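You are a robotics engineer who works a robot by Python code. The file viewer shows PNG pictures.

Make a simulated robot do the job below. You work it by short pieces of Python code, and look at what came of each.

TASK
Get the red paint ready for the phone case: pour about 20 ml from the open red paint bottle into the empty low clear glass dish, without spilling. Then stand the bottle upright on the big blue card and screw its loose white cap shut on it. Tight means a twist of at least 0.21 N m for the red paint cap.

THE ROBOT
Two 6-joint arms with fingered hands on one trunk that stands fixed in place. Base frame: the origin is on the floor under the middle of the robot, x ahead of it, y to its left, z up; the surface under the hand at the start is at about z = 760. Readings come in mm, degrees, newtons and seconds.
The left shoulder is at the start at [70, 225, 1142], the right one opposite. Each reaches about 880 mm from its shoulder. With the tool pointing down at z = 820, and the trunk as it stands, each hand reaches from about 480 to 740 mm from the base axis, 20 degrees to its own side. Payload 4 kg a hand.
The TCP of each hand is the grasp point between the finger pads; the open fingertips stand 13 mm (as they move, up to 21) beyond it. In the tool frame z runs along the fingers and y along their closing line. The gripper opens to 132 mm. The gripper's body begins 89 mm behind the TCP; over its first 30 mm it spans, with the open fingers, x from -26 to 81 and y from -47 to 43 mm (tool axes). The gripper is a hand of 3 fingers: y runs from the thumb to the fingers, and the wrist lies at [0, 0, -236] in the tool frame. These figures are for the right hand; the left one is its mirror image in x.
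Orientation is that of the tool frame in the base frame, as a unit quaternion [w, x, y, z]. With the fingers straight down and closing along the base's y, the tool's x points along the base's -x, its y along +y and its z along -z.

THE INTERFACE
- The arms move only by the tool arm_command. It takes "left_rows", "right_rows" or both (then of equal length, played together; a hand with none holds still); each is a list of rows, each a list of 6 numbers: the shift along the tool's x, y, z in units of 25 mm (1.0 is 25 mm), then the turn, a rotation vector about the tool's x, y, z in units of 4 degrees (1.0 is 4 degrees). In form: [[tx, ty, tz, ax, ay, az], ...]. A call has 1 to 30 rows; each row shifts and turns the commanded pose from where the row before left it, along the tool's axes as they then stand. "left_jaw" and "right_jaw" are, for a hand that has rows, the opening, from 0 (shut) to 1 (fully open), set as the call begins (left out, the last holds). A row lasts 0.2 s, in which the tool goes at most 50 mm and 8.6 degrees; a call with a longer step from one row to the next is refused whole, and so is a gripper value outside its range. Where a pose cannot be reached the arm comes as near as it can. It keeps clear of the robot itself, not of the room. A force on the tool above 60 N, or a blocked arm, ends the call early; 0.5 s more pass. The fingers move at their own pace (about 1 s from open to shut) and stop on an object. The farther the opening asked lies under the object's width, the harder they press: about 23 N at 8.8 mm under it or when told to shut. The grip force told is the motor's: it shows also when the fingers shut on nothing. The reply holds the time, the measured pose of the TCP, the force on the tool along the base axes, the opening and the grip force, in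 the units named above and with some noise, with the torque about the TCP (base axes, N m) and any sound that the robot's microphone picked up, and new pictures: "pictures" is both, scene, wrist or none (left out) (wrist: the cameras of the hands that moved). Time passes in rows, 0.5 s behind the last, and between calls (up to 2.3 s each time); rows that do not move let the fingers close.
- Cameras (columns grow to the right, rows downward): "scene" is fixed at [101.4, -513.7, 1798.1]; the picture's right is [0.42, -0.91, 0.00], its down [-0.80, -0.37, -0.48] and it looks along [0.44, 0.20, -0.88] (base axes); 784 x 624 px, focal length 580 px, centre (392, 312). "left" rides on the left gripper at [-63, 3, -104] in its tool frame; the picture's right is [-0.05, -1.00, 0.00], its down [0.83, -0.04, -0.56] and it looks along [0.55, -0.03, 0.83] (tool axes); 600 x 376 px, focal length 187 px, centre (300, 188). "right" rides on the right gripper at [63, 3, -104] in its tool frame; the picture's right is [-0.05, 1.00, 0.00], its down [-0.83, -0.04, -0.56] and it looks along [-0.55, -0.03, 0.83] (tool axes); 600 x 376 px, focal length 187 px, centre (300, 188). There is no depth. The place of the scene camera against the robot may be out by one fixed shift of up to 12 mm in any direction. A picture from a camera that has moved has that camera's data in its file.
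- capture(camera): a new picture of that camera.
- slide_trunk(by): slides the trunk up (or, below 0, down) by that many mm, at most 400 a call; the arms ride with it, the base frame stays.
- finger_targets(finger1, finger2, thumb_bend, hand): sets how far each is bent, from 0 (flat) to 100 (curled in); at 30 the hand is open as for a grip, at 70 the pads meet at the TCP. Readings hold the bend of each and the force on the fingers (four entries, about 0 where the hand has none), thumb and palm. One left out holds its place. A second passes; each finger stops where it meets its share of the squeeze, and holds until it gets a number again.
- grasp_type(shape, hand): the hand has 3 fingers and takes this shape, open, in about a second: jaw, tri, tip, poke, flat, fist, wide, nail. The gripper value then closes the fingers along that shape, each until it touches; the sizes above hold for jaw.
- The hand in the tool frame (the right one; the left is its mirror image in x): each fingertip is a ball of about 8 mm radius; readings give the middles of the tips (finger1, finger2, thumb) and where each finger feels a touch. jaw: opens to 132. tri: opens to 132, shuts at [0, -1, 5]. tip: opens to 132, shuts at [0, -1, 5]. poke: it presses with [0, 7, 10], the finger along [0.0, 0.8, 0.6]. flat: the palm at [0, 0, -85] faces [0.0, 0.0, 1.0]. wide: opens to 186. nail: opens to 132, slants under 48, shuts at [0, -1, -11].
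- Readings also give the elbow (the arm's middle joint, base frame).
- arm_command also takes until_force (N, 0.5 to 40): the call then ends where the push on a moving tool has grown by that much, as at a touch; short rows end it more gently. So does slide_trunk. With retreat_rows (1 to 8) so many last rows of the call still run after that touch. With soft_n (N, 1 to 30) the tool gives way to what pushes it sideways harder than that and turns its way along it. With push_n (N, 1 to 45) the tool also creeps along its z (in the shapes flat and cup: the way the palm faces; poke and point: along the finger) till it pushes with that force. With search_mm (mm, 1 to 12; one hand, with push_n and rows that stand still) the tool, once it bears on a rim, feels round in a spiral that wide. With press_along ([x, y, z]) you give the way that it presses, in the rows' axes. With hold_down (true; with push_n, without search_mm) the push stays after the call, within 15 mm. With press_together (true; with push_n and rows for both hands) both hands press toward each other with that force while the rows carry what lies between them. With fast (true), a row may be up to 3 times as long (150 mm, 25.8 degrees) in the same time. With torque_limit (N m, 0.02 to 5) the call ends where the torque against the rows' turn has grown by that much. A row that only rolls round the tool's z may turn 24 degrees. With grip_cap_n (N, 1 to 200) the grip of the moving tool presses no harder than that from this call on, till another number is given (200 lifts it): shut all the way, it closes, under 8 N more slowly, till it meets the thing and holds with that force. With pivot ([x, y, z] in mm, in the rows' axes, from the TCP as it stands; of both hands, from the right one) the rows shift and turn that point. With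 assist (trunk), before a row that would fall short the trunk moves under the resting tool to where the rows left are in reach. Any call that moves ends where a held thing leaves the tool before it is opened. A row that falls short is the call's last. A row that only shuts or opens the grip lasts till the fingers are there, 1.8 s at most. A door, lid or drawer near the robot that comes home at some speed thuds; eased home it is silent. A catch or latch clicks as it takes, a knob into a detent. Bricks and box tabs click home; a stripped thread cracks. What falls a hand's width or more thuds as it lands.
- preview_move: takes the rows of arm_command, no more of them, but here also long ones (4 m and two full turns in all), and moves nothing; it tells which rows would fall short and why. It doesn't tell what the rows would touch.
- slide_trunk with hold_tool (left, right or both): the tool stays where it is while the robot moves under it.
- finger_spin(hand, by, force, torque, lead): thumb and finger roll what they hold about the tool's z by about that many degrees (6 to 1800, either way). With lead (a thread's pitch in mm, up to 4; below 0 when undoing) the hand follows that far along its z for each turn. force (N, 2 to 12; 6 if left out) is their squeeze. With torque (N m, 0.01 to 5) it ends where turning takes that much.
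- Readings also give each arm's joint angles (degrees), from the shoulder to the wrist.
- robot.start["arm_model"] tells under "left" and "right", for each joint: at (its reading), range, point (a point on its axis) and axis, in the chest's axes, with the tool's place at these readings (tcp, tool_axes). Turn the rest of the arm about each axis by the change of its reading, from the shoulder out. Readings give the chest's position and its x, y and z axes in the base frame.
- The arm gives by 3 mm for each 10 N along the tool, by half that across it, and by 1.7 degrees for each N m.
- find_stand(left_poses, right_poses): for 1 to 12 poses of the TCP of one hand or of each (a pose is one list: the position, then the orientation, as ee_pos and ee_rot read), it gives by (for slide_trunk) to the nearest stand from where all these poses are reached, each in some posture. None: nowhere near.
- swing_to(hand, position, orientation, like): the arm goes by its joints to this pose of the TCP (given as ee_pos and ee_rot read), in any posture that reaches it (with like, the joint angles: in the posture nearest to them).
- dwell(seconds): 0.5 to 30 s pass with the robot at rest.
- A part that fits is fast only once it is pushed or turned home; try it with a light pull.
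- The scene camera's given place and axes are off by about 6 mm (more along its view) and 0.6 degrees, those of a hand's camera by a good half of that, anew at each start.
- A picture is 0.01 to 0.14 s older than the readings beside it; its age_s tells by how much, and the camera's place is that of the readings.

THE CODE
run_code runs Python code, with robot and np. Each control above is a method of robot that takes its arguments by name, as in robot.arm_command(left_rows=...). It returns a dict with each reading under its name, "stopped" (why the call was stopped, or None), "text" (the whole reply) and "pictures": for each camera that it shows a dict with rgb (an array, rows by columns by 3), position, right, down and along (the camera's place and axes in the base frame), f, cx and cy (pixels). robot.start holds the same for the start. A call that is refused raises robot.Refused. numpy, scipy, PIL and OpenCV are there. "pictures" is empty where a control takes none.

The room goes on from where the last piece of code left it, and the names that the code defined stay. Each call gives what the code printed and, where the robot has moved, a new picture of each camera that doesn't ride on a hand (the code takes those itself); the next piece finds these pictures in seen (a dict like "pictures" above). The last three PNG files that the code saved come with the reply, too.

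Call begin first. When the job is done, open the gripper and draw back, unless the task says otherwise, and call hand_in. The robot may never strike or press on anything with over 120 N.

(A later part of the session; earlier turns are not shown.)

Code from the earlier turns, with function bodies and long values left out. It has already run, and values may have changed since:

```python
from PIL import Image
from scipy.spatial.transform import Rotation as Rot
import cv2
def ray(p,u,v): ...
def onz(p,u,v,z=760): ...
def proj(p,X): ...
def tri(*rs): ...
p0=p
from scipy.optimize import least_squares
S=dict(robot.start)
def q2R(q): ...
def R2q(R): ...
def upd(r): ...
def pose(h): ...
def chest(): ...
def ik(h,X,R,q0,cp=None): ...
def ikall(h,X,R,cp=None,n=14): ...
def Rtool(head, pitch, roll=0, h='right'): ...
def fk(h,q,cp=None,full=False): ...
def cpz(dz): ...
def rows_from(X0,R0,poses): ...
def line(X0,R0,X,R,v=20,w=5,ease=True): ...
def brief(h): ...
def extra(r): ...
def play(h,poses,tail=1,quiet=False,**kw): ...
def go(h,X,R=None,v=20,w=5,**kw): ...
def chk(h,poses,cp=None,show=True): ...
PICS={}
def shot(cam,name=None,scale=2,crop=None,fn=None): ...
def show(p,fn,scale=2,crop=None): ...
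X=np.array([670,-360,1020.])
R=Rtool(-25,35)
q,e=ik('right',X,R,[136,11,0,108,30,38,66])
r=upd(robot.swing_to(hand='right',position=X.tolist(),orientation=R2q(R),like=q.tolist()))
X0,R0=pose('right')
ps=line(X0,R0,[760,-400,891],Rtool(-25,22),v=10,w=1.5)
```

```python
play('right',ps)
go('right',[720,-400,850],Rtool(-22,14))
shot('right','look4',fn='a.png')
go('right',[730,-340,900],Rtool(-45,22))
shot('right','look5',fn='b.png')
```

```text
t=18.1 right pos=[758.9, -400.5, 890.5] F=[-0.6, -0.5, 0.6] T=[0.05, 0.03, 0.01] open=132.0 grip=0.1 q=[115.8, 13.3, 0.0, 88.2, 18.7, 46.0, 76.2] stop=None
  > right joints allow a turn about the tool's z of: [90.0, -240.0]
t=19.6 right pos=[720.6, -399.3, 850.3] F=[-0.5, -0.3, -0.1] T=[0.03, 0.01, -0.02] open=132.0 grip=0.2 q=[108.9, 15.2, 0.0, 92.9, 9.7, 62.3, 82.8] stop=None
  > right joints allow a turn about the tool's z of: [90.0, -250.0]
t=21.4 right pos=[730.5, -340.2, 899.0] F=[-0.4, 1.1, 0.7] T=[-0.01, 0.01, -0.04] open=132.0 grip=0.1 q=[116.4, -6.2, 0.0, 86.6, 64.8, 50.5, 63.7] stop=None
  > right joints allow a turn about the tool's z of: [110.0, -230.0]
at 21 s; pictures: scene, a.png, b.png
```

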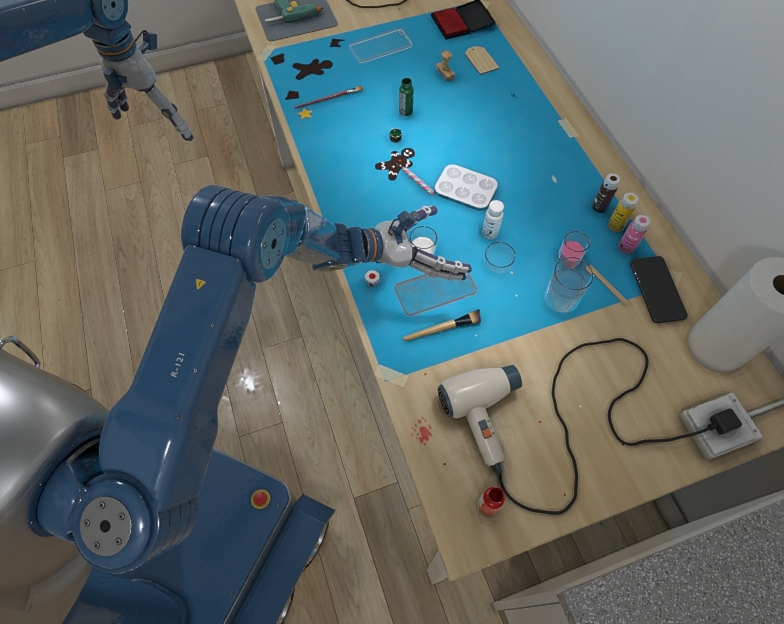

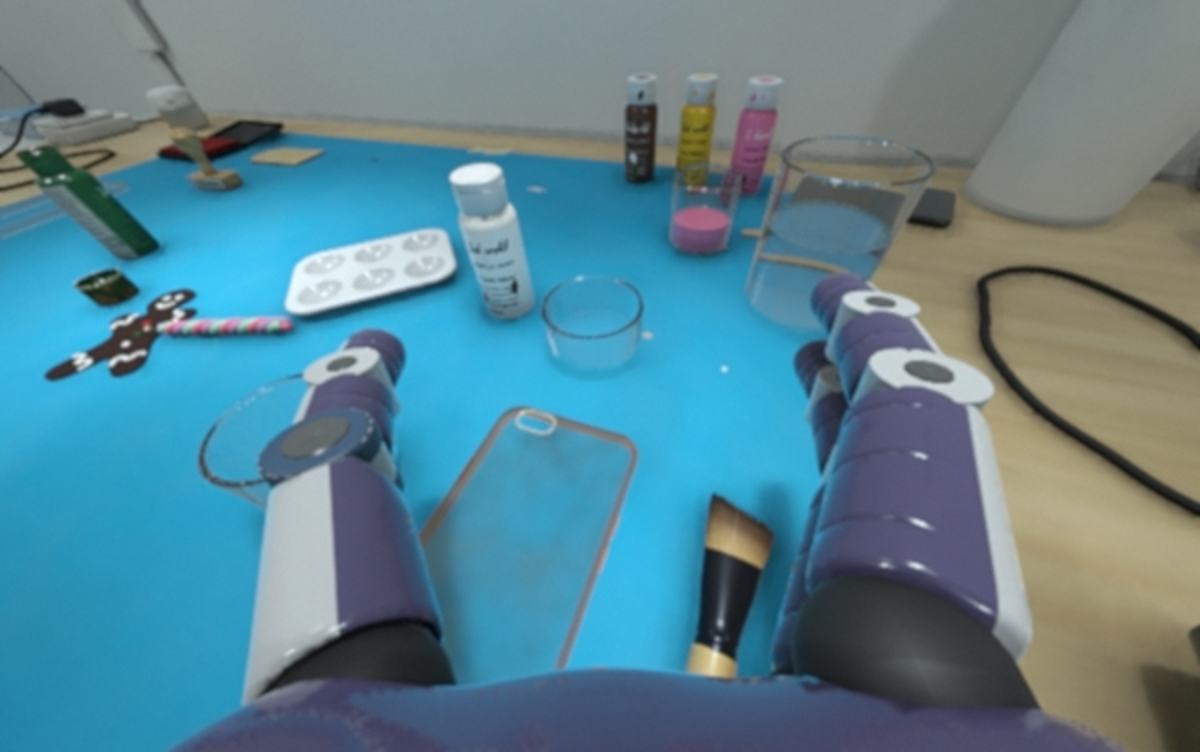

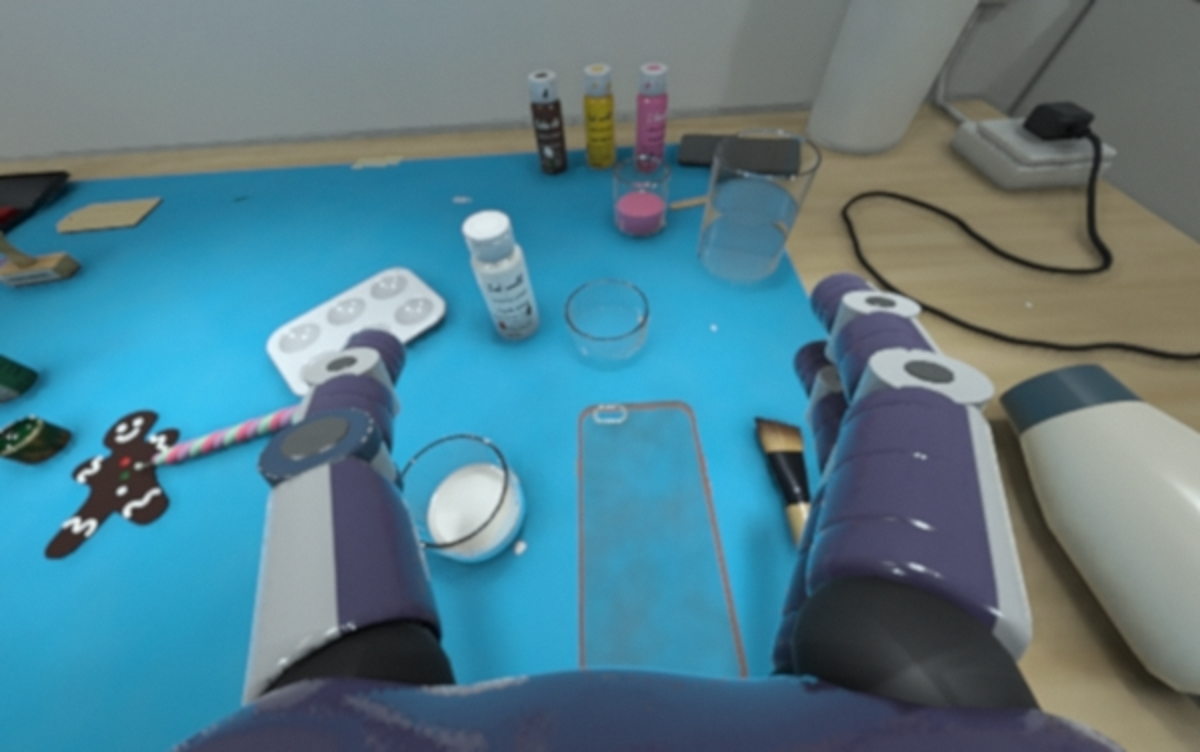

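```python
def T(d,s=2): return tri(*[ray(PICS[k],u/s,v/s) for k,(u,v) in d.items()])
PICS['p0']=p0
print('drop',T(dict(look1=(685,335),look2=(736,421),look3=(703,426),look4=(724,369),look5=(714,328))))
print('drop2',T(dict(look1=(507,436),look5=(520,547),p0=(541,338))))
print('drop3',T(dict(look1=(714,451),look3=(714,661),p0=(274,216))))
print('splash',T(dict(look1=(544,155),look2=(531,192),look3=(529,57),look4=(537,189),look5=(461,199))))
print('whitetop',T(dict(look1=(535,232),look2=(491,246),look3=(432,211),look4=(476,175),look5=(486,225))))
print('cap',T(dict(look1=(463,549),p0=(619,242))))
def fitrim(d,x0,s=2):
    def f(v):
        o=[]
        for k,pts in d.items():
            for u,w in pts:
                X=onz(PICS[k],u/s,w/s,v[2]); o.append(np.hypot(*(X[:2]-v[:2]))-v[3])
        return o
    r=least_squares(f,x0); return r.x,np.std(r.fun)
print('dish',fitrim(dict(look1=[(580,304),(639,300),(610,278),(609,327)],look2=[(563,370),(659,368),(611,328),(611,407)],look3=[(524,358),(631,357),(579,305),(577,408)],look4=[(543,311),(642,303),(594,277),(590,337)],look5=[(566,312),(648,308),(607,281),(607,338)]),[825,-430,790,28]))
print('tall',fitrim(dict(look2=[(799,222),(944,243),(860,193),(890,273)],look3=[(833,243),(1016,275),(912,185),(945,341)],look4=[(781,158),(932,168),(850,138),(870,184)]),[800,-580,860,38]))
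print('whiteglass',fitrim(dict(look1=[(446,396),(512,396),(480,366)],look5=[(507,480),(460,435),(440,546)],p0=[(507,402),(579,402),(543,431)]),[790,-270,810,28]))
```

```text
drop (array([ 759.78, -494.69,  762.6 ]), [1.811556434548832, 0.7788596087799391, 1.0824479253344623, 0.7776765558211711, 0.4349738410121917])
drop2 (array([ 746.61, -279.96,  756.84]), [1.849904828805038, 1.932304284957534, 2.0456207627097047])
drop3 (array([ 638.12, -454.23,  758.93]), [1.512605255633772, 0.47469952878805405, 1.2630169617477285])
splash (array([1087.51, -470.06,  762.93]), [1.328280181794477, 0.6405390759474519, 1.4726197409929977, 0.829459749541891, 0.8010122138754909])
whitetop (array([ 883.06, -390.69,  856.28]), [2.3246512738765537, 0.5944661836003489, 1.9822411720080766, 1.5360136562408735, 0.510083322489793])
cap (array([ 664.02, -211.99,  778.76]), [1.451047119886926, 1.4510471198867831])
dish (array([ 819.1 , -433.03,  792.99,   30.53]), np.float64(1.092433104154549))
tall (array([ 793.25, -578.21,  858.48,   35.44]), np.float64(0.9799911416636744))
whiteglass (array([ 781.97, -277.55,  802.24,   29.3 ]), np.float64(1.5922771877570792))
at 21 s; pictures: none, as the robot has not moved
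```

```python
go('right',[660,-340,940],Rtool(-45,18))
r=upd(robot.slide_trunk(by=120));print(brief('right'),S['chest position']);extra(r)
X0,R0=pose('right')
ps=line(X0,R0,[480,-500,1000],Rtool(-55,15),v=40,w=6)
ps2=line(*ps[-1],[305,-505,900],Rtool(-65,15),v=40,w=6)
chk('right',ps+ps2)
print(robot.preview_move(right_rows=rows_from(X0,R0,ps+ps2))['text'])
```

```text
t=23.2 right pos=[660.0, -342.8, 942.1] F=[0.1, -0.3, 0.9] T=[-0.02, 0.01, -0.01] open=132.0 grip=0.0 q=[127.3, -9.2, 0.0, 107.0, 59.3, 56.8, 76.0] stop=None
  > right joints allow a turn about the tool's z of: [100.0, -240.0]
t=25.2 right pos=[660.2, -341.0, 1060.8] F=[1.0, 0.3, -0.3] T=[-0.02, 0.03, 0.0] open=132.0 grip=0.2 q=[127.4, -9.4, 0.0, 107.4, 59.3, 56.9, 76.3] stop=None [23.3, -0.2, 1261.8]
[ 652. -348. 1058.] [127.  -8.   0. 109.  58.  58.  77.] 0.0
[ 634. -364. 1052.] [127.  -6.   0. 111.  56.  61.  80.] 0.0
[ 609. -386. 1043.] [126.  -2.   0. 115.  52.  66.  83.] 0.0
[ 583. -409. 1035.] [125.   4.   0. 119.  48.  71.  84.] 0.0
[ 557. -432. 1026.] [124.  10.   0. 122.  43.  77.  85.] 0.0
[ 531. -455. 1017.] [123.  17.   0. 124.  39.  83.  85.] 0.0
[ 506. -477. 1009.] [121.  26.   0. 126.  33.  88.  84.] 0.0
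[ 488. -493. 1003.] [121.  32.   0. 127.  29.  92.  82.] 0.0
[ 480. -500. 1000.] [120.  35.   0. 128.  26.  94.  80.] 0.0
[ 470. -500.  994.] [119.  35.   0. 128.  26.  95.  82.] 0.0
[ 451. -501.  983.] [116.  36.   0. 129.  26.  98.  85.] 0.0
[ 422. -502.  967.] [112.  36.   0. 130.  27. 101.  89.] 0.0
[ 392. -502.  950.] [106.  35.   0. 131.  28. 104.  95.] 0.0
[ 363. -503.  933.] [101.  34.   0. 131.  30. 106. 101.] 0.0
[ 334. -504.  917.] [ 95.  32.   0. 130.  32. 108. 107.] 0.0
[ 315. -505.  906.] [ 91.  31.   0. 130.  34. 108. 112.] 0.0
[ 305. -505.  900.] [ 89.  30.   0. 129.  35. 108. 114.] 0.0
every row is in reach
right fingertips at the last pose, as now bent (base frame): [[240.0, -542.0, 909.0], [238.0, -536.0, 885.0], [374.0, -476.0, 898.0]]
at 25 s; pictures: scene
```

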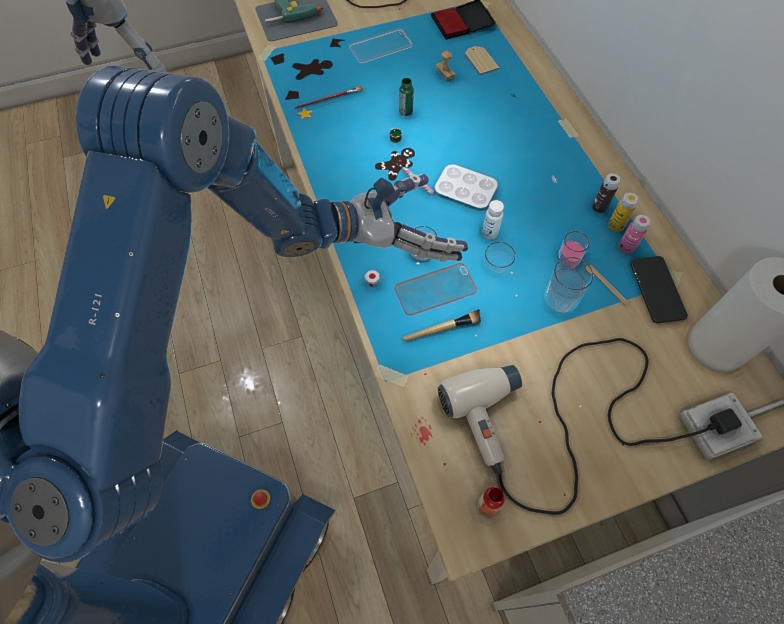

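```python
play('right',ps+ps2)
shot('right','b1',fn='a.png')
go('right',[345,-590,920],Rtool(-65,32))
shot('right','b2',fn='b.png')
go('right',[305,-505,880],Rtool(-65,15))
go('right',[305,-510,830],Rtool(-65,15))
shot('right','b3',fn='c.png')
```

```text
t=29.1 right pos=[306.0, -502.7, 899.8] F=[0.1, -0.4, -0.6] T=[0.0, 0.0, 0.02] open=132.0 grip=0.1 q=[88.6, 28.7, 0.0, 129.0, 36.7, 108.2, 115.4] stop=None
  > right joints allow a turn about the tool's z of: [60.0, -280.0]
t=31.5 right pos=[334.0, -562.2, 911.6] F=[-0.2, -0.4, 0.7] T=[0.0, 0.02, 0.02] open=132.0 grip=0.1 q=[124.1, 91.5, 0.0, 130.0, -4.9, 96.1, 48.5] stop=None
  > right hand out of reach, approached as far as the arm can: row 5 (row 5: the arm can't take that pose from this posture; short by 11.0 mm and 2.0 degrees) | right joints allow a turn about the tool's z of: [130.0, -220.0]
t=33.8 right pos=[301.0, -506.0, 881.6] F=[-0.3, -0.4, -0.2] T=[0.0, 0.02, -0.01] open=132.0 grip=0.1 q=[86.3, 30.9, 0.0, 127.5, 31.8, 107.7, 114.5] stop=None
  > right joints allow a turn about the tool's z of: [60.0, -280.0]
t=35.2 right pos=[304.8, -511.4, 829.7] F=[0.3, -0.3, -0.5] T=[0.03, 0.01, 0.02] open=132.0 grip=0.1 q=[77.0, 21.4, 0.0, 114.9, 41.3, 100.5, 119.4] stop=None
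  > right joints allow a turn about the tool's z of: [50.0, -280.0]
at 35 s; pictures: scene, a.png, b.png, c.png
```

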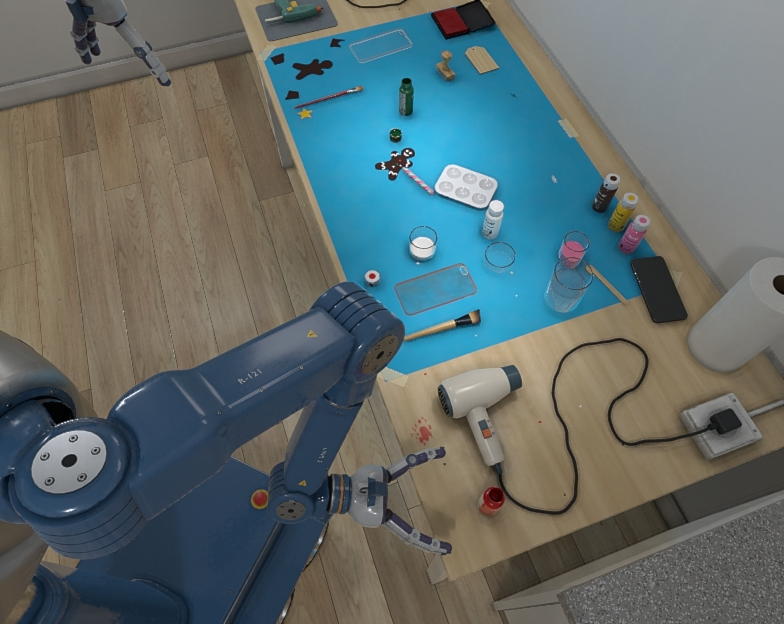

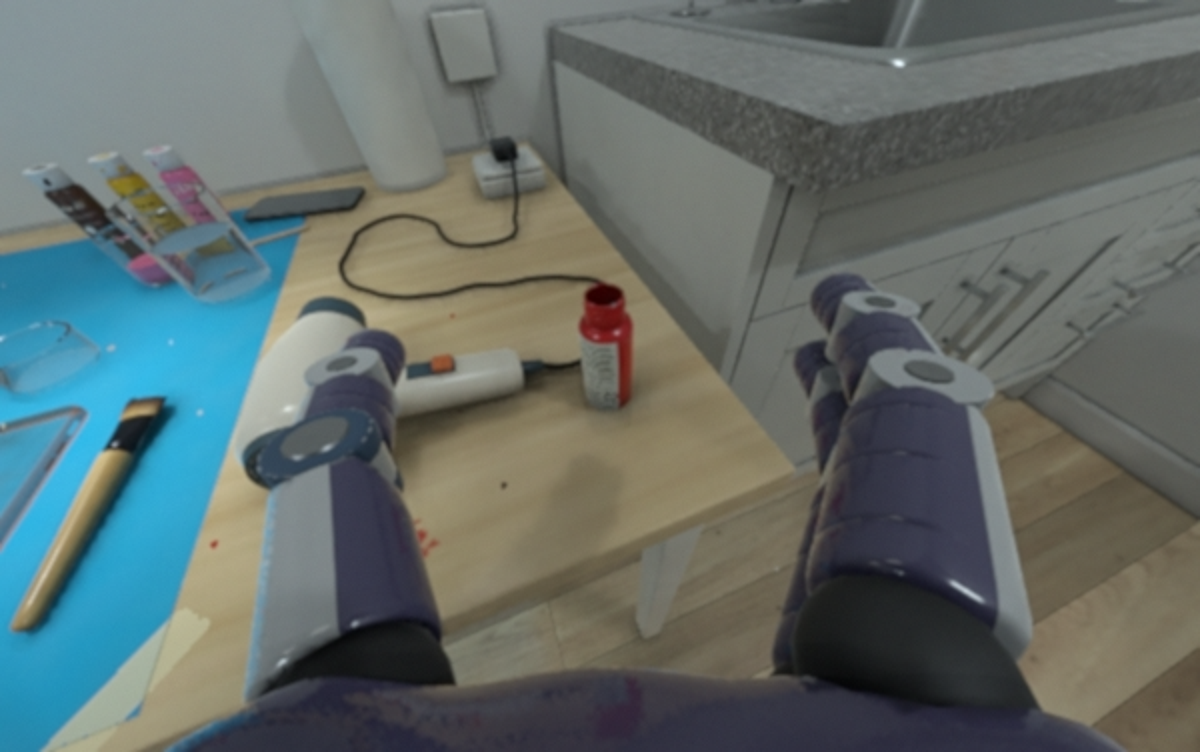

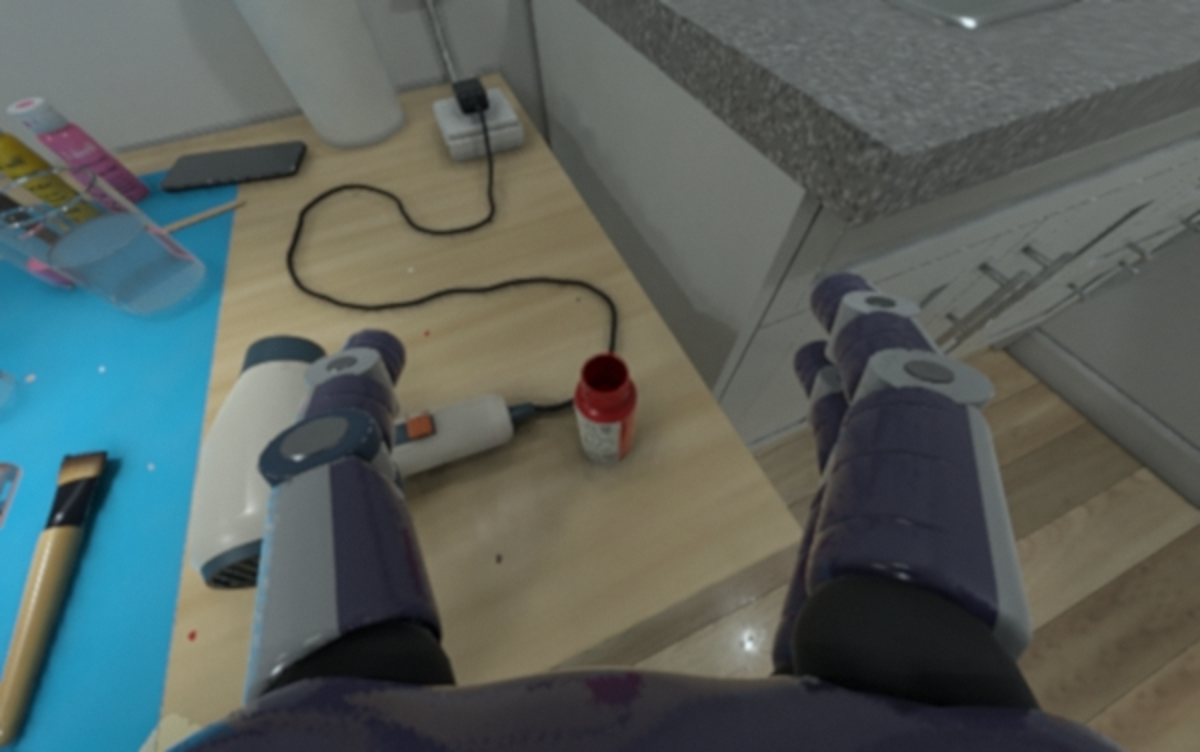

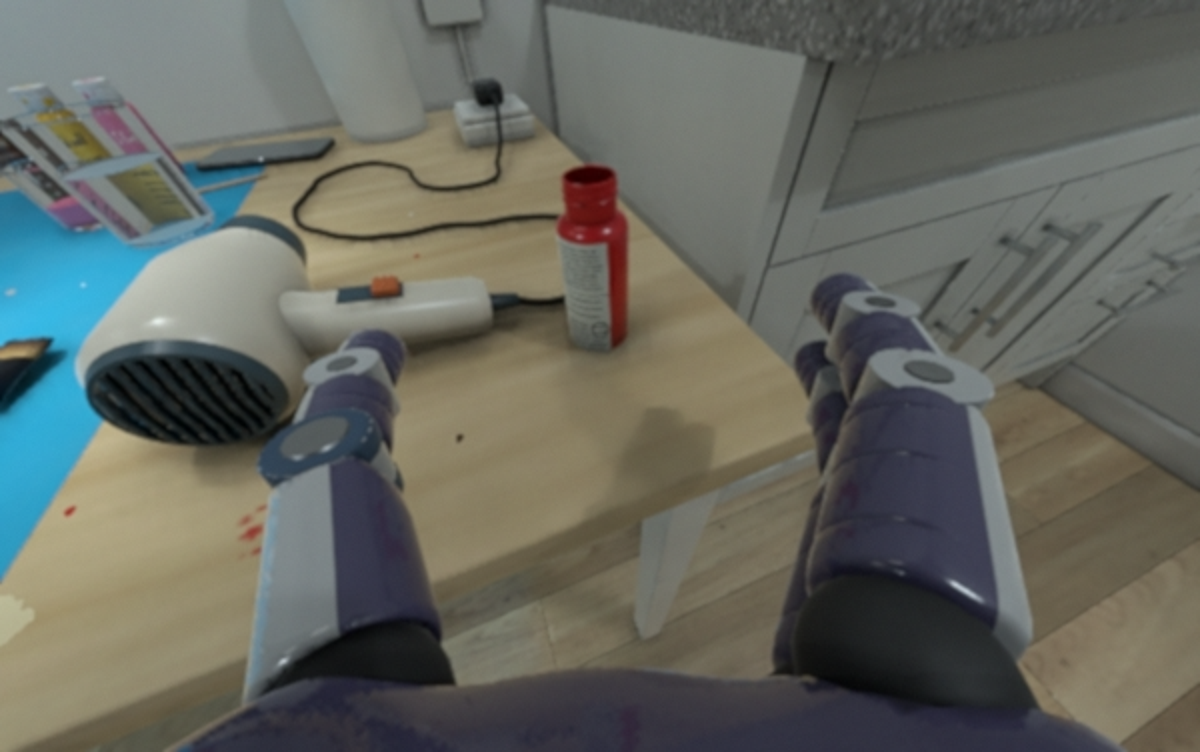

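```python
FE=dict(
drop=dict(look1=(685,335),look2=(736,421),look3=(703,426),look4=(724,369),look5=(714,328),b1=(170,346),b2=(101,369),b3=(83,285),p0=(300,364)),
drop2=dict(look1=(507,436),look5=(520,547),p0=(541,338)),
drop3=dict(look1=(714,451),look3=(714,661),p0=(274,216),b1=(199,412),b2=(151,466)),
splash=dict(look1=(544,155),look2=(531,192),look3=(529,57),look4=(537,189),look5=(461,199)),
black=dict(b1=(503,485),b2=(499,558),b3=(459,438),look1=(1110,548)),
red=dict(look1=(733,607),b1=(213,544),b2=(192,635),b3=(69,511)),
red2=dict(b1=(452,316),b2=(427,333),b3=(416,256)),
wd=dict(look3=(1149,627),b2=(409,269),b3=(410,213),look5=(1028,304)),
cream=dict(look2=(661,383),look3=(636,368),look4=(647,335),b1=(111,349),b2=(30,378),b3=(11,292)),
cap=dict(look1=(463,549),p0=(619,242)),
)
def refine(p,u,v,rad=3):
    im=p['rgb'].astype(float); i,j=int(v),int(u)
    w=im[max(i-rad,0):i+rad+1,max(j-rad,0):j+rad+1]
    bg=np.median(np.r_[w[0],w[-1],w[:,0],w[:,-1]],0)
    d=np.linalg.norm(w-bg,axis=2); d=np.clip(d-d.max()*.4,0,None)
    yy,xx=np.mgrid[:w.shape[0],:w.shape[1]]
    return max(j-rad,0)+(d*xx).sum()/d.sum()+.5,max(i-rad,0)+(d*yy).sum()/d.sum()+.5
OB=[]
for n,d in FE.items():
    for k,(u,v) in d.items():
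        a=(u/2,v/2) if n in('cap','splash') else refine(PICS[k],u/2,v/2)
        if np.hypot(a[0]-u/2,a[1]-v/2)>1: print('far',n,k,a,u/2,v/2); a=(u/2,v/2)
        OB.append((n,k,*a))
def corr(p,c):
    C=np.stack([p['right'],p['down'],p['along']],1)
    C2=C@Rot.from_rotvec(np.radians(c[:3])).as_matrix()
    return dict(p,right=C2[:,0],down=C2[:,1],along=C2[:,2],position=p['position']+C@c[3:6],f=p['f']*(1+c[6]/100))
names=list(FE)
X00=np.array([T(FE[n])[0] for n in names])
def ba(free_f=False,k1=False):
    def f(v):
        c=v[:8].copy(); Xs=v[8:].reshape(-1,3); o=[]
        for n,k,u,w in OB:
            pp=corr(PICS[k],c); x=proj(pp,Xs[names.index(n)])-[300,188]
            x=x*(1+c[7]/100*(x@x)/187.4**2)+[300,188]
            o+=list((x-[u,w])/.5)
        o+=list(c[:3]/.4)+list(c[3:6]/2.5)+[c[6]/(2 if free_f else .001),c[7]/(3 if k1 else .001)]
        return o
    r=least_squares(f,np.r_[np.zeros(8),X00.ravel()])
    print(r.x[:8],'rms px',np.std(r.fun[:-8])*.5)
    print({n:x.round(1).tolist() for n,x in zip(names,r.x[8:].reshape(-1,3))})
    return r
r1=ba();r2=ba(True,True)
```

```text
far drop b1 (np.float64(85.4967397685702), np.float64(171.1763000812002)) 85.0 173.0
far cream look2 (np.float64(329.30167505353705), np.float64(190.86133403879842)) 330.5 191.5
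[-1.01 -4.02  1.58 15.78  0.26 35.1   0.   -0.  ] rms px 10.504751968236473
{'drop': [765.6, -489.8, 753.4], 'drop2': [756.3, -286.1, 746.0], 'drop3': [652.3, -453.3, 746.4], 'splash': [1075.2, -464.8, 746.0], 'black': [416.4, -544.7, 714.7], 'red': [540.4, -401.6, 740.3], 'red2': [529.3, -630.4, 745.0], 'wd': [604.6, -675.1, 722.4], 'cream': [806.3, -464.8, 762.2], 'cap': [677.0, -213.4, 780.9]}
[-0.1  -5.13  1.34 22.52  3.64 12.56 12.9  -1.11] rms px 10.381704118668257
{'drop': [767.7, -489.0, 751.4], 'drop2': [759.1, -287.6, 740.3], 'drop3': [654.0, -454.0, 744.8], 'splash': [1075.3, -462.2, 739.9], 'black': [426.5, -554.0, 695.4], 'red': [547.7, -396.8, 736.5], 'red2': [527.9, -632.1, 742.3], 'wd': [607.2, -679.2, 716.8], 'cream': [804.9, -463.6, 764.5], 'cap': [682.5, -214.3, 767.4]}
at 35 s; pictures: none, as the robot has not moved
```

```python
for n,k,u,v in OB: print(n,k,onz(PICS[k],u,v,760).round(1))
```

```text
drop look1 [ 759.5 -494.6  760. ]
drop look2 [ 759.9 -496.4  760. ]
drop look3 [ 760.2 -496.6  760. ]
drop look4 [ 762.2 -496.6  760. ]
drop look5 [ 761.1 -497.5  760. ]
drop b1 [ 760.8 -491.8  760. ]
drop b2 [ 762.9 -493.9  760. ]
drop b3 [ 763.4 -495.5  760. ]
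drop p0 [ 758.2 -495.3  760. ]
drop2 look1 [ 745.6 -279.6  760. ]
drop2 look5 [ 747.1 -281.4  760. ]
drop2 p0 [ 743.7 -280.   760. ]
drop3 look1 [ 639.3 -453.5  760. ]
drop3 look3 [ 638.6 -455.   760. ]
drop3 p0 [ 636.7 -453.6  760. ]
drop3 b1 [ 644.1 -454.1  760. ]
drop3 b2 [ 641.8 -452.6  760. ]
splash look1 [1089.6 -469.9  760. ]
splash look2 [1093.1 -472.   760. ]
splash look3 [1091.1 -471.9  760. ]
splash look4 [1096.7 -471.5  760. ]
splash look5 [1093.8 -472.   760. ]
black b1 [ 380.5 -496.8  760. ]
black b2 [ 379.4 -495.3  760. ]
black b3 [ 380.1 -496.8  760. ]
black look1 [ 419.4 -702.5  760. ]
red look1 [ 522.1 -395.4  760. ]
red b1 [ 524.7 -395.5  760. ]
red b2 [ 522.9 -394.2  760. ]
red b3 [ 523.6 -395.4  760. ]
red2 b1 [ 526.6 -625.   760. ]
red2 b2 [ 525.2 -623.6  760. ]
red2 b3 [ 525.4 -624.4  760. ]
wd look3 [ 585.3 -684.6  760. ]
wd b2 [ 586.9 -682.2  760. ]
wd b3 [ 586.6 -682.4  760. ]
wd look5 [ 586.8 -685.   760. ]
cream look2 [ 809.  -468.3  760. ]
cream look3 [ 809.4 -468.3  760. ]
cream look4 [ 811.7 -468.   760. ]
cream b1 [ 815.8 -467.8  760. ]
cream b2 [ 812.2 -465.5  760. ]
cream b3 [ 812.3 -467.   760. ]
cap look1 [ 667.6 -204.3  760. ]
cap p0 [ 667.3 -211.8  760. ]
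at 35 s; pictures: none, as the robot has not moved
```

```python
OB=[o for o in OB if (o[0],o[1])!=('black','look1')]
X00=np.array([tri(*[ray(PICS[k],u,v) for m,k,u,v in OB if m==n])[0] for n in names])
r1=ba();r2=ba(True,True)
show(PICS['b3'],'a.png',8,(260,70,335,185))
show(PICS['b2'],'b.png',10,(275,165,335,240))
```

```text
[ 0.6   0.25  0.15 -1.04  4.65 -0.62  0.   -0.  ] rms px 0.3568322423731971
{'drop': [758.1, -494.5, 761.2], 'drop2': [746.0, -280.0, 758.5], 'drop3': [637.8, -453.3, 761.6], 'splash': [1088.5, -471.7, 763.5], 'black': [378.4, -494.2, 760.7], 'red': [521.5, -394.8, 759.6], 'red2': [523.8, -622.8, 760.7], 'wd': [584.0, -680.8, 762.0], 'cream': [807.1, -467.0, 761.2], 'cap': [664.3, -212.0, 778.8]}
[ 0.61  0.26  0.14 -1.11  4.7  -0.35  0.12 -0.14] rms px 0.3530865867735594
{'drop': [758.3, -494.3, 761.1], 'drop2': [746.3, -280.1, 757.9], 'drop3': [637.9, -453.3, 761.5], 'splash': [1088.4, -471.7, 763.3], 'black': [378.5, -494.4, 760.5], 'red': [521.7, -394.8, 759.4], 'red2': [523.8, -622.9, 760.5], 'wd': [583.9, -680.9, 761.9], 'cream': [807.1, -466.8, 761.4], 'cap': [664.6, -212.1, 778.4]}
at 35 s; pictures: a.png, b.png
```

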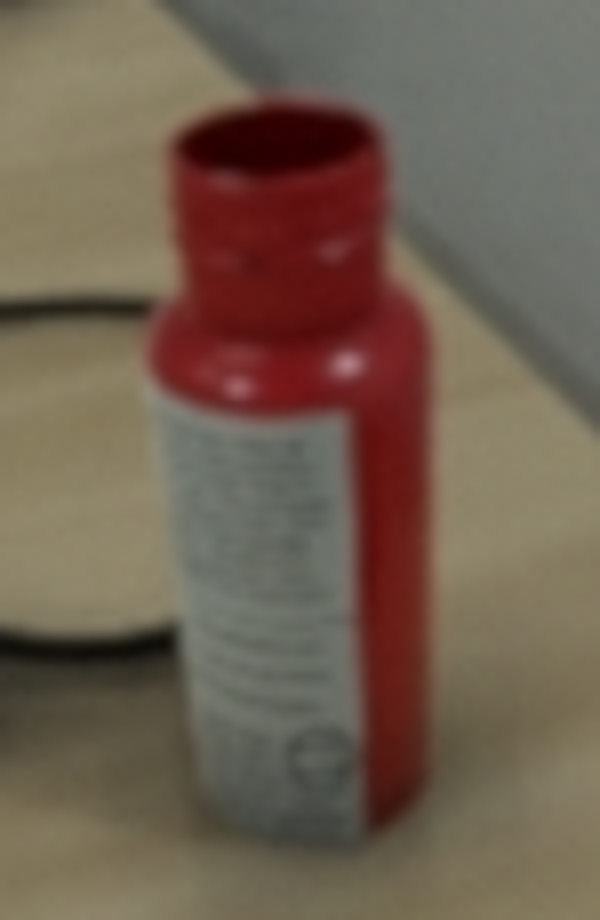

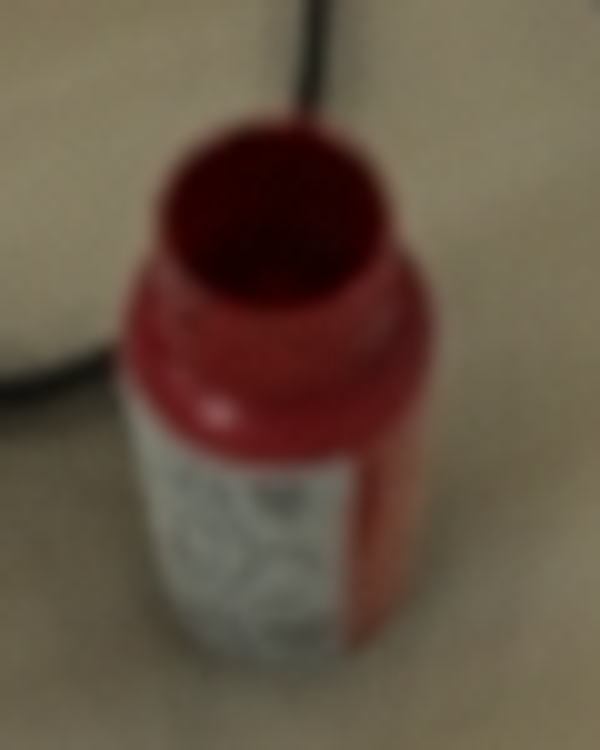

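```python
CAL={'right':r1.x[:8].copy(),'left':np.zeros(8)}
RAW=dict(PICS)
def draw(p,curves,fn,scale=4,crop=None):
    crop=crop or (0,0,p['rgb'].shape[1],p['rgb'].shape[0])
    im=Image.fromarray(p['rgb']).crop(crop); im=np.array(im.resize((int(im.width*scale),int(im.height*scale)),Image.BICUBIC))
    cols=[(0,255,0),(255,255,0),(255,0,255),(0,255,255),(255,128,0)]
    for i,c in enumerate(curves):
        uv=(proj(p,np.atleast_2d(c))-crop[:2])*scale-.5
        for a in uv:
            if np.abs(a).max()<1e4: cv2.circle(im,(int(round(a[0])),int(round(a[1]))),1,cols[i%5],-1)
    Image.fromarray(im).save(fn)
def circ(c,r,ax=(0,0,1),n=40):
    ax=np.array(ax,float);ax/=np.linalg.norm(ax);a=np.cross(ax,[.3,.9,.1]);a/=np.linalg.norm(a);b=np.cross(ax,a)
    t=np.linspace(0,2*np.pi,n,endpoint=False)[:,None]
    return np.array(c,float)+r*(np.cos(t)*a+np.sin(t)*b)
X,R=pose('right')
tips=[X+R@np.array(t) for t in S['right_fingertips']]
pc=corr(RAW['b3'],CAL['right'])
draw(pc,[circ(t,8,t-pc['position']) for t in tips],'a.png',4,(150,120,450,230))
draw(RAW['b3'],[circ(t,8,t-pc['position']) for t in tips],'b.png',4,(150,120,450,230))
for k in RAW: PICS[k]=corr(RAW[k],CAL['right'])
c3=lambda u,v:(2*(260+u/8),2*(70+v/8))
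c2=lambda u,v:(2*(275+u/10),2*(165+v/10))
print('mouth centre',T(dict(b3=c3(277,137),b2=c2(275,214),b1=(604,295))))
print('inner',fitrim(dict(b3=[c3(176,150),c3(378,125),c3(275,105),c3(280,170)],b2=[c2(165,214),c2(385,214),c2(275,124),c2(275,305)]),[338,-582,850,11]))
print('base front',onz(PICS['b3'],*np.array(c3(310,842))/2,760),onz(PICS['b2'],*np.array(c2(280,678))/2,760))
```

```text
mouth centre (array([ 344.36, -587.6 ,  852.97]), [0.2985737107512024, 0.21493214147977693, 0.42823034475529137])
inner (array([ 344.42, -587.79,  852.7 ,   10.43]), np.float64(0.6773529453896109))
base front [ 340.39 -575.25  760.  ] [ 339.53 -571.47  760.  ]
at 35 s; pictures: a.png, b.png
```

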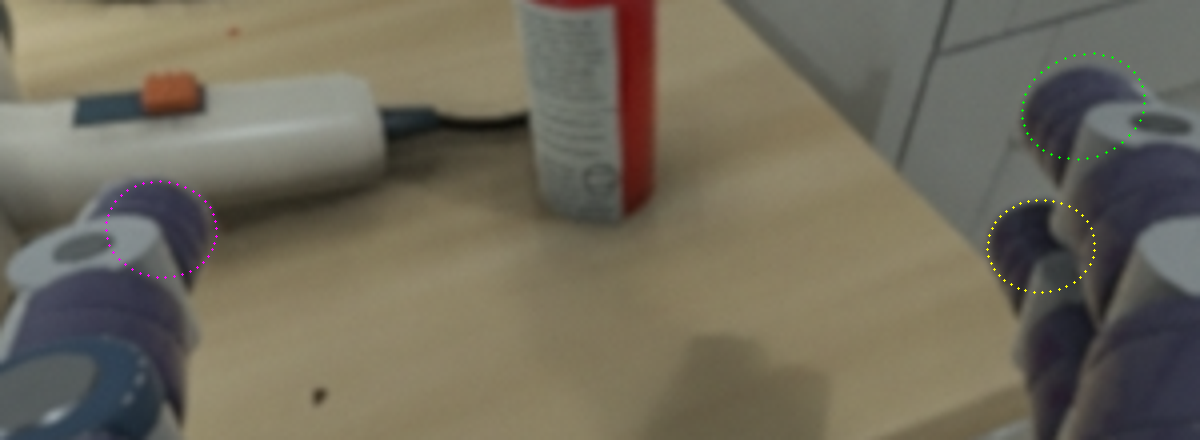

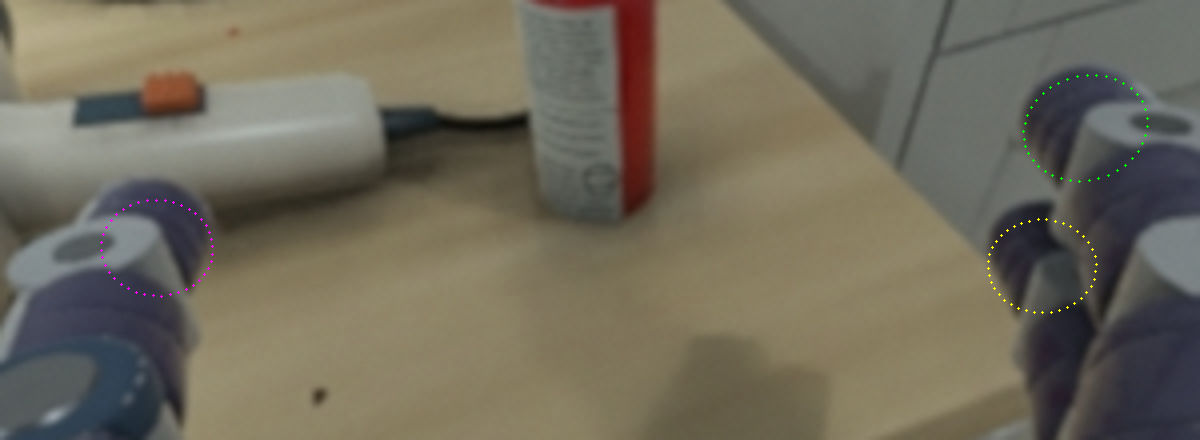

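```python
B=np.array([344.4,-587.7,760.5])
def botcurves(base,ax=np.array([0,0,1.])):
    return [circ(base+ax*92.3,12,ax),circ(base+ax*77,11.5,ax),circ(base+ax*70,16.5,ax),circ(base+ax*1,16.5,ax)]
draw(PICS['b3'],botcurves(B),'a.png',8,(260,70,335,185))
print('dish',fitrim(dict(look1=[(580,304),(639,300),(610,278),(609,327)],look2=[(563,370),(659,368),(611,328),(611,407)],look3=[(524,358),(631,357),(579,305),(577,408)],look4=[(543,311),(642,303),(594,277),(590,337)],look5=[(566,312),(648,308),(607,281),(607,338)]),[825,-430,790,28]))
print('whitetop',T(dict(look1=(535,232),look2=(491,246),look3=(432,211),look4=(476,175),look5=(486,225))))
def pour_pose(lip,th,az,head,pit=15,gh=45):
    # bottle upright frame: tool R0, TCP gh above base; tilt about horizontal axis; lip = lowest point of the mouth
    d=np.array([np.cos(np.radians(az)),np.sin(np.radians(az)),0]);a=np.cross([0,0,1],d)
    Q=Rot.from_rotvec(a*np.radians(th)).as_matrix()
    return np.array(lip)-Q@(np.array([0,0,92.3-gh])+d*11.5),Q@Rtool(head,pit)
for dz in(-150,0,60,120):
  for head,az in((-25,45),(-35,45),(-40,35)):
    print('dz',dz,head,az)
    q=[110,13,0,88,20,43,73]
    for th in(0,60,90,110):
        X,R=pour_pose([815,-438,865 if th==0 else 815],th,az,head)
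        q,e=ik('right',X,R,q,cpz(dz));print('  ',th,X.round(),q.round(),round(e),'wrist',(X-236*R[:,2]).round())
```

```text
dish (array([ 817.98, -432.76,  791.79,   30.82]), np.float64(0.8000812953725505))
whitetop (array([ 881.98, -389.94,  855.64]), [1.0371761550963863, 0.7176802757307433, 1.1965175718132819, 1.4480058032652705, 0.39075063794189546])
dz -150 -25 45
   0 [ 807. -446.  818.] [118.  17.   0.  76.  19.  38.  70.] 0 wrist [ 600. -350.  879.]
   60 [ 782. -471.  801.] [115.  10.   0.  66.  72.  40. -26.] 0 wrist [ 640. -310.  899.]
   90 [ 782. -471.  826.] [110.   6.   0.  54.  85.  52. -65.] 0 wrist [ 673. -277.  904.]
   110 [ 786. -467.  842.] [103.   3.   0.  43.  87.  61. -87.] 0 wrist [ 694. -256.  894.]
dz -150 -35 45
   0 [ 807. -446.  818.] [115.  12.   0.  72.  40.  41.  59.] 0 wrist [ 620. -315.  879.]
   60 [ 782. -471.  801.] [110.   7.   0.  62.  68.  50. -18.] 0 wrist [ 647. -289.  866.]
   90 [ 782. -471.  826.] [106.   5.   0.  55.  74.  58. -52.] 0 wrist [ 666. -270.  866.]
   110 [ 786. -467.  842.] [103.   3.   0.  49.  73.  64. -72.] 0 wrist [ 678. -258.  858.]
dz -150 -40 35
   0 [ 806. -445.  818.] [114.   9.   0.  69.  50.  43.  54.] 0 wrist [ 631. -298.  879.]
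   60 [ 777. -465.  801.] [108.   5.   0.  55.  85.  52. -30.] 0 wrist [ 670. -271.  883.]
   90 [ 776. -465.  826.] [100.   2.   0.  38.  92.  64. -68.] 0 wrist [ 700. -250.  886.]
   110 [ 782. -461.  842.] [  86.    1.    0.   11.   94.   72. -100.] 1 wrist [ 719. -236.  877.]
dz 0 -25 45
   0 [ 807. -446.  818.] [94. 14.  0. 59. 16. 42. 80.] 0 wrist [ 600. -350.  879.]
   60 [ 782. -471.  801.] [ 92.   9.   0.  50.  67.  39. -16.] 0 wrist [ 640. -310.  899.]
   90 [ 782. -471.  826.] [ 85.   5.   0.  33.  85.  52. -61.] 0 wrist [ 673. -277.  904.]
   110 [ 786. -467.  842.] [ 74.   3.   0.  11.  90.  60. -90.] 8 wrist [ 694. -256.  894.]
dz 0 -35 45
   0 [ 807. -446.  818.] [92. 10.  0. 54. 37. 43. 68.] 0 wrist [ 620. -315.  879.]
   60 [ 782. -471.  801.] [ 84.   6.   0.  39.  69.  49. -15.] 0 wrist [ 647. -289.  866.]
   90 [ 782. -471.  826.] [ 77.   4.   0.  23.  77.  57. -54.] 0 wrist [ 666. -270.  866.]
   110 [ 786. -467.  842.] [ 71.   3.   0.  11.  78.  61. -79.] 8 wrist [ 678. -258.  858.]
dz 0 -40 35
   0 [ 806. -445.  818.] [90.  8.  0. 50. 48. 44. 61.] 0 wrist [ 631. -298.  879.]
   60 [ 777. -465.  801.] [ 81.   4.   0.  28.  87.  51. -30.] 0 wrist [ 670. -271.  883.]
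   90 [ 776. -465.  826.] [ 74.   2.   0.  11.  94.  62. -69.] 15 wrist [ 700. -250.  886.]
   110 [ 782. -461.  842.] [ 73.   1.   0.  11.  90.  67. -86.] 31 wrist [ 719. -236.  877.]
dz 60 -25 45
   0 [ 807. -446.  818.] [82. 13.  0. 45. 18. 40. 81.] 0 wrist [ 600. -350.  879.]
   60 [ 782. -471.  801.] [ 79.   8.   0.  33.  72.  38. -20.] 0 wrist [ 640. -310.  899.]
   90 [ 782. -471.  826.] [ 69.   5.   0.  11.  91.  50. -69.] 9 wrist [ 673. -277.  904.]
   110 [ 786. -467.  842.] [ 69.   3.   0.  11.  88.  57. -85.] 27 wrist [ 694. -256.  894.]
dz 60 -35 45
   0 [ 807. -446.  818.] [79.  9.  0. 38. 40. 40. 66.] 0 wrist [ 620. -315.  879.]
   60 [ 782. -471.  801.] [ 65.   6.   0.  11.  79.  45. -27.] 6 wrist [ 647. -289.  866.]
   90 [ 782. -471.  826.] [ 66.   4.   0.  11.  79.  54. -56.] 19 wrist [ 666. -270.  866.]
   110 [ 786. -467.  842.] [ 66.   3.   0.  11.  75.  59. -73.] 29 wrist [ 678. -258.  858.]
dz 60 -40 35
   0 [ 806. -445.  818.] [76.  7.  0. 33. 52. 41. 58.] 0 wrist [ 631. -298.  879.]
   60 [ 777. -465.  801.] [ 67.   4.   0.  11.  91.  50. -35.] 15 wrist [ 670. -271.  883.]
   90 [ 776. -465.  826.] [ 69.   3.   0.  11.  91.  60. -64.] 34 wrist [ 700. -250.  886.]
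   110 [ 782. -461.  842.] [ 69.   2.   0.  11.  88.  65. -81.] 50 wrist [ 719. -236.  877.]
dz 120 -25 45
   0 [ 807. -446.  818.] [59. 11.  0. 11. 29. 28. 74.] 2 wrist [ 600. -350.  879.]
   60 [ 782. -471.  801.] [ 63.   8.   0.  11.  83.  35. -31.] 15 wrist [ 640. -310.  899.]
   90 [ 782. -471.  826.] [ 65.   5.   0.  11.  88.  47. -63.] 33 wrist [ 673. -277.  904.]
   110 [ 786. -467.  842.] [ 65.   3.   0.  11.  85.  55. -79.] 50 wrist [ 694. -256.  894.]
dz 120 -35 45
   0 [ 807. -446.  818.] [60.  8.  0. 11. 52. 33. 56.] 12 wrist [ 620. -315.  879.]
   60 [ 782. -471.  801.] [ 61.   6.   0.  11.  75.  43. -21.] 33 wrist [ 647. -289.  866.]
   90 [ 782. -471.  826.] [ 62.   5.   0.  11.  76.  52. -51.] 44 wrist [ 666. -270.  866.]
   110 [ 786. -467.  842.] [ 62.   4.   0.  11.  73.  58. -69.] 55 wrist [ 678. -258.  858.]
dz 120 -40 35
   0 [ 806. -445.  818.] [61.  7.  0. 11. 60. 36. 49.] 17 wrist [ 631. -298.  879.]
   60 [ 777. -465.  801.] [ 63.   5.   0.  11.  87.  47. -29.] 40 wrist [ 670. -271.  883.]
   90 [ 776. -465.  826.] [ 64.   3.   0.  11.  89.  57. -59.] 57 wrist [ 700. -250.  886.]
   110 [ 782. -461.  842.] [ 65.   2.   0.  11.  86.  63. -77.] 73 wrist [ 719. -236.  877.]
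at 35 s; pictures: a.png
```

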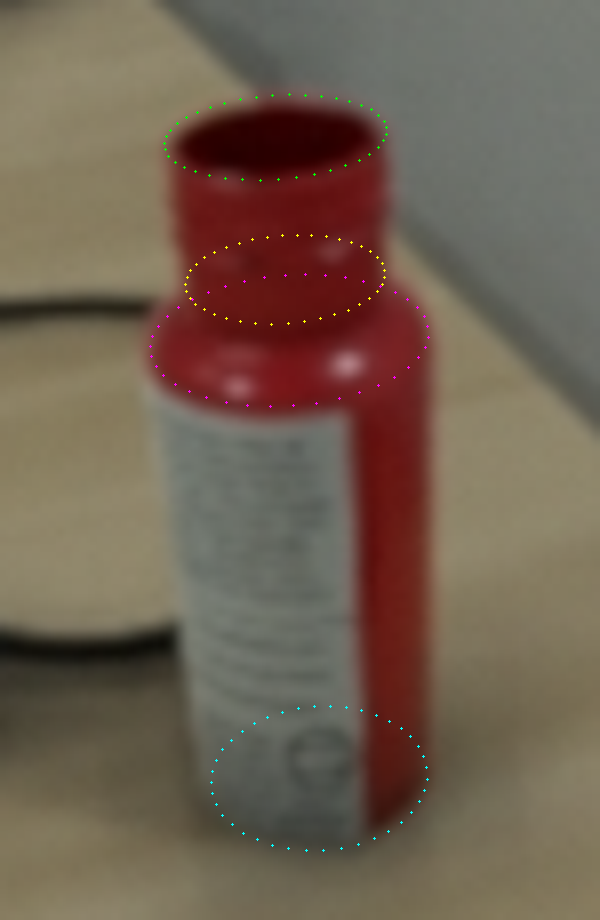

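```python
_shot=shot
def shot(cam,name=None,scale=2,crop=None,fn=None):
    p=robot.capture(camera=cam)['pictures'][cam]
    if name: RAW[name]=p
    if cam in CAL: p=corr(p,CAL[cam])
    if name: PICS[name]=p
    if scale: show(p,fn or cam+'.png',scale,crop)
    return p
def feas(h,ps,maxstep=14):
    q=np.array(S[h+'_joint angles'],float)
    for X,R in ps:
        q2,e=ik(h,X,R,q)
        if e>1.5 or np.abs(q2-q).max()>maxstep: raise Exception(f'path trouble at {np.round(X)} {q.round()}->{q2.round()} e={e:.1f}')
        q=q2
    return q
def go(h,X,R=None,v=20,w=5,**kw):
    X0,R0=pose(h)
    if R is None:R=R0
    ps=line(X0,R0,X,R,v,w); feas(h,ps)
    return play(h,ps,**kw)
def weigh(h='right',n=1,s=30):
    o=[]
    for i in range(n):
        r=upd(robot.dwell(seconds=s)); o.append(r[h+'_mean force'])
    o=np.array(o);print('mean force',o.tolist(),o.mean(0).round(3).tolist());return o
print('handle end',T(dict(b3=(492,305),b2=(512,415),b1=(523,370))))
RG=Rtool(-65,12); G=B+[0,0,43]
go('right',G-RG[:,2]*50,RG,right_jaw=0.43)
w0=weigh(n=3)
print(S['right_fingertips'],S['right_opening'])
p=shot('right','b4',scale=0)
draw(p,botcurves(B),'a.png',2)
```

```text
handle end (array([ 412.69, -577.18,  773.37]), [0.5241007032098453, 0.3357946195204401, 0.539204797862812])
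t=37.4 right pos=[325.3, -541.5, 813.6] F=[0.0, 0.2, -0.4] T=[-0.01, -0.01, 0.0] open=55.6 grip=0.2 q=[74.7, 24.1, 0.0, 106.3, 39.0, 98.0, 115.1] stop=None
  > right joints allow a turn about the tool's z of: [60.0, -280.0]
mean force [[0.0, -0.04, -0.01], [0.04, 0.0, 0.01], [-0.03, -0.03, 0.01]] [0.003, -0.023, 0.003]
[[12.3, 35.7, 5.3], [-12.1, 35.2, 5.3], [-0.1, -36.7, 4.1]] 56.2
at 127 s; pictures: scene, a.png
```

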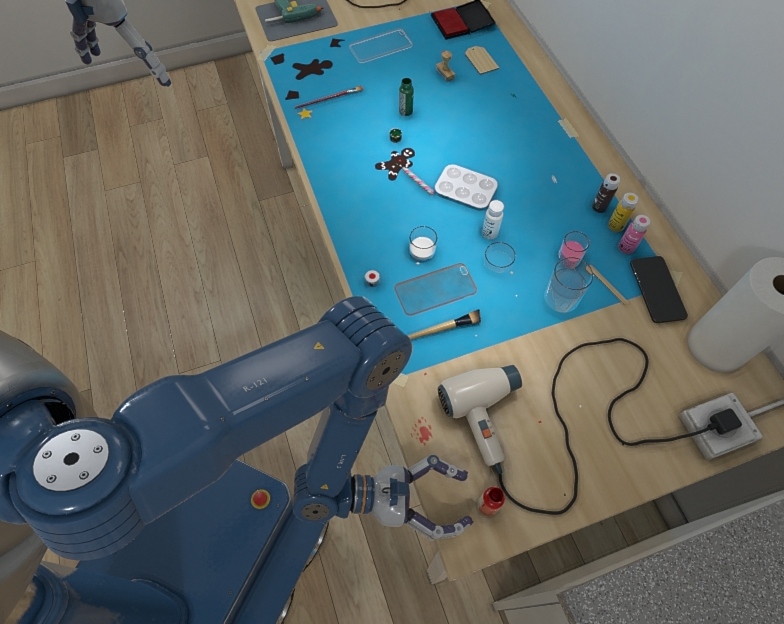

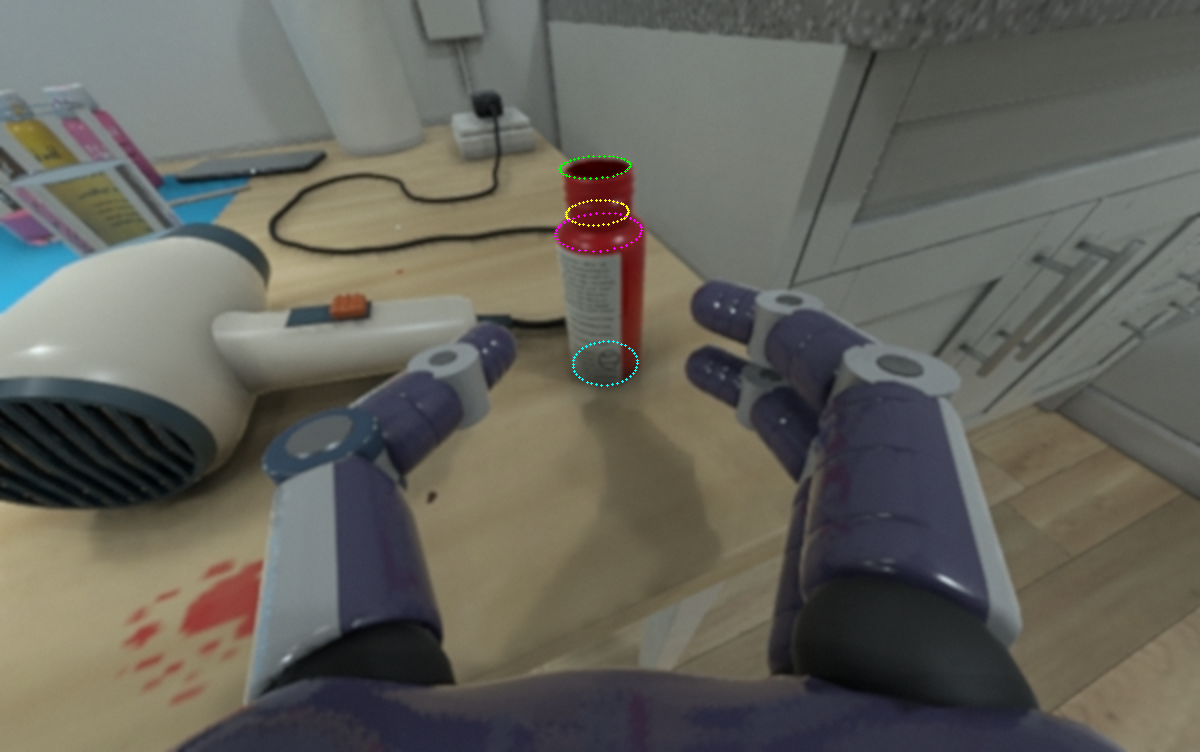

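```python
B=np.array([344.1,-587.8,760.5]);G=B+[0,0,43]
go('right',G-RG[:,2]*2,RG,v=8,tail=2)
p=shot('right','b5',scale=0)
draw(p,botcurves(B),'a.png',4,(200,50,420,260))
```

```text
t=129.7 right pos=[342.2, -585.1, 805.2] F=[0.2, -0.1, -0.7] T=[0.04, 0.0, -0.02] open=56.2 grip=0.1 q=[74.9, 30.5, 0.0, 99.7, 32.3, 93.4, 109.8] stop=None
  > right joints allow a turn about the tool's z of: [60.0, -280.0]
at 130 s; pictures: scene, a.png
```

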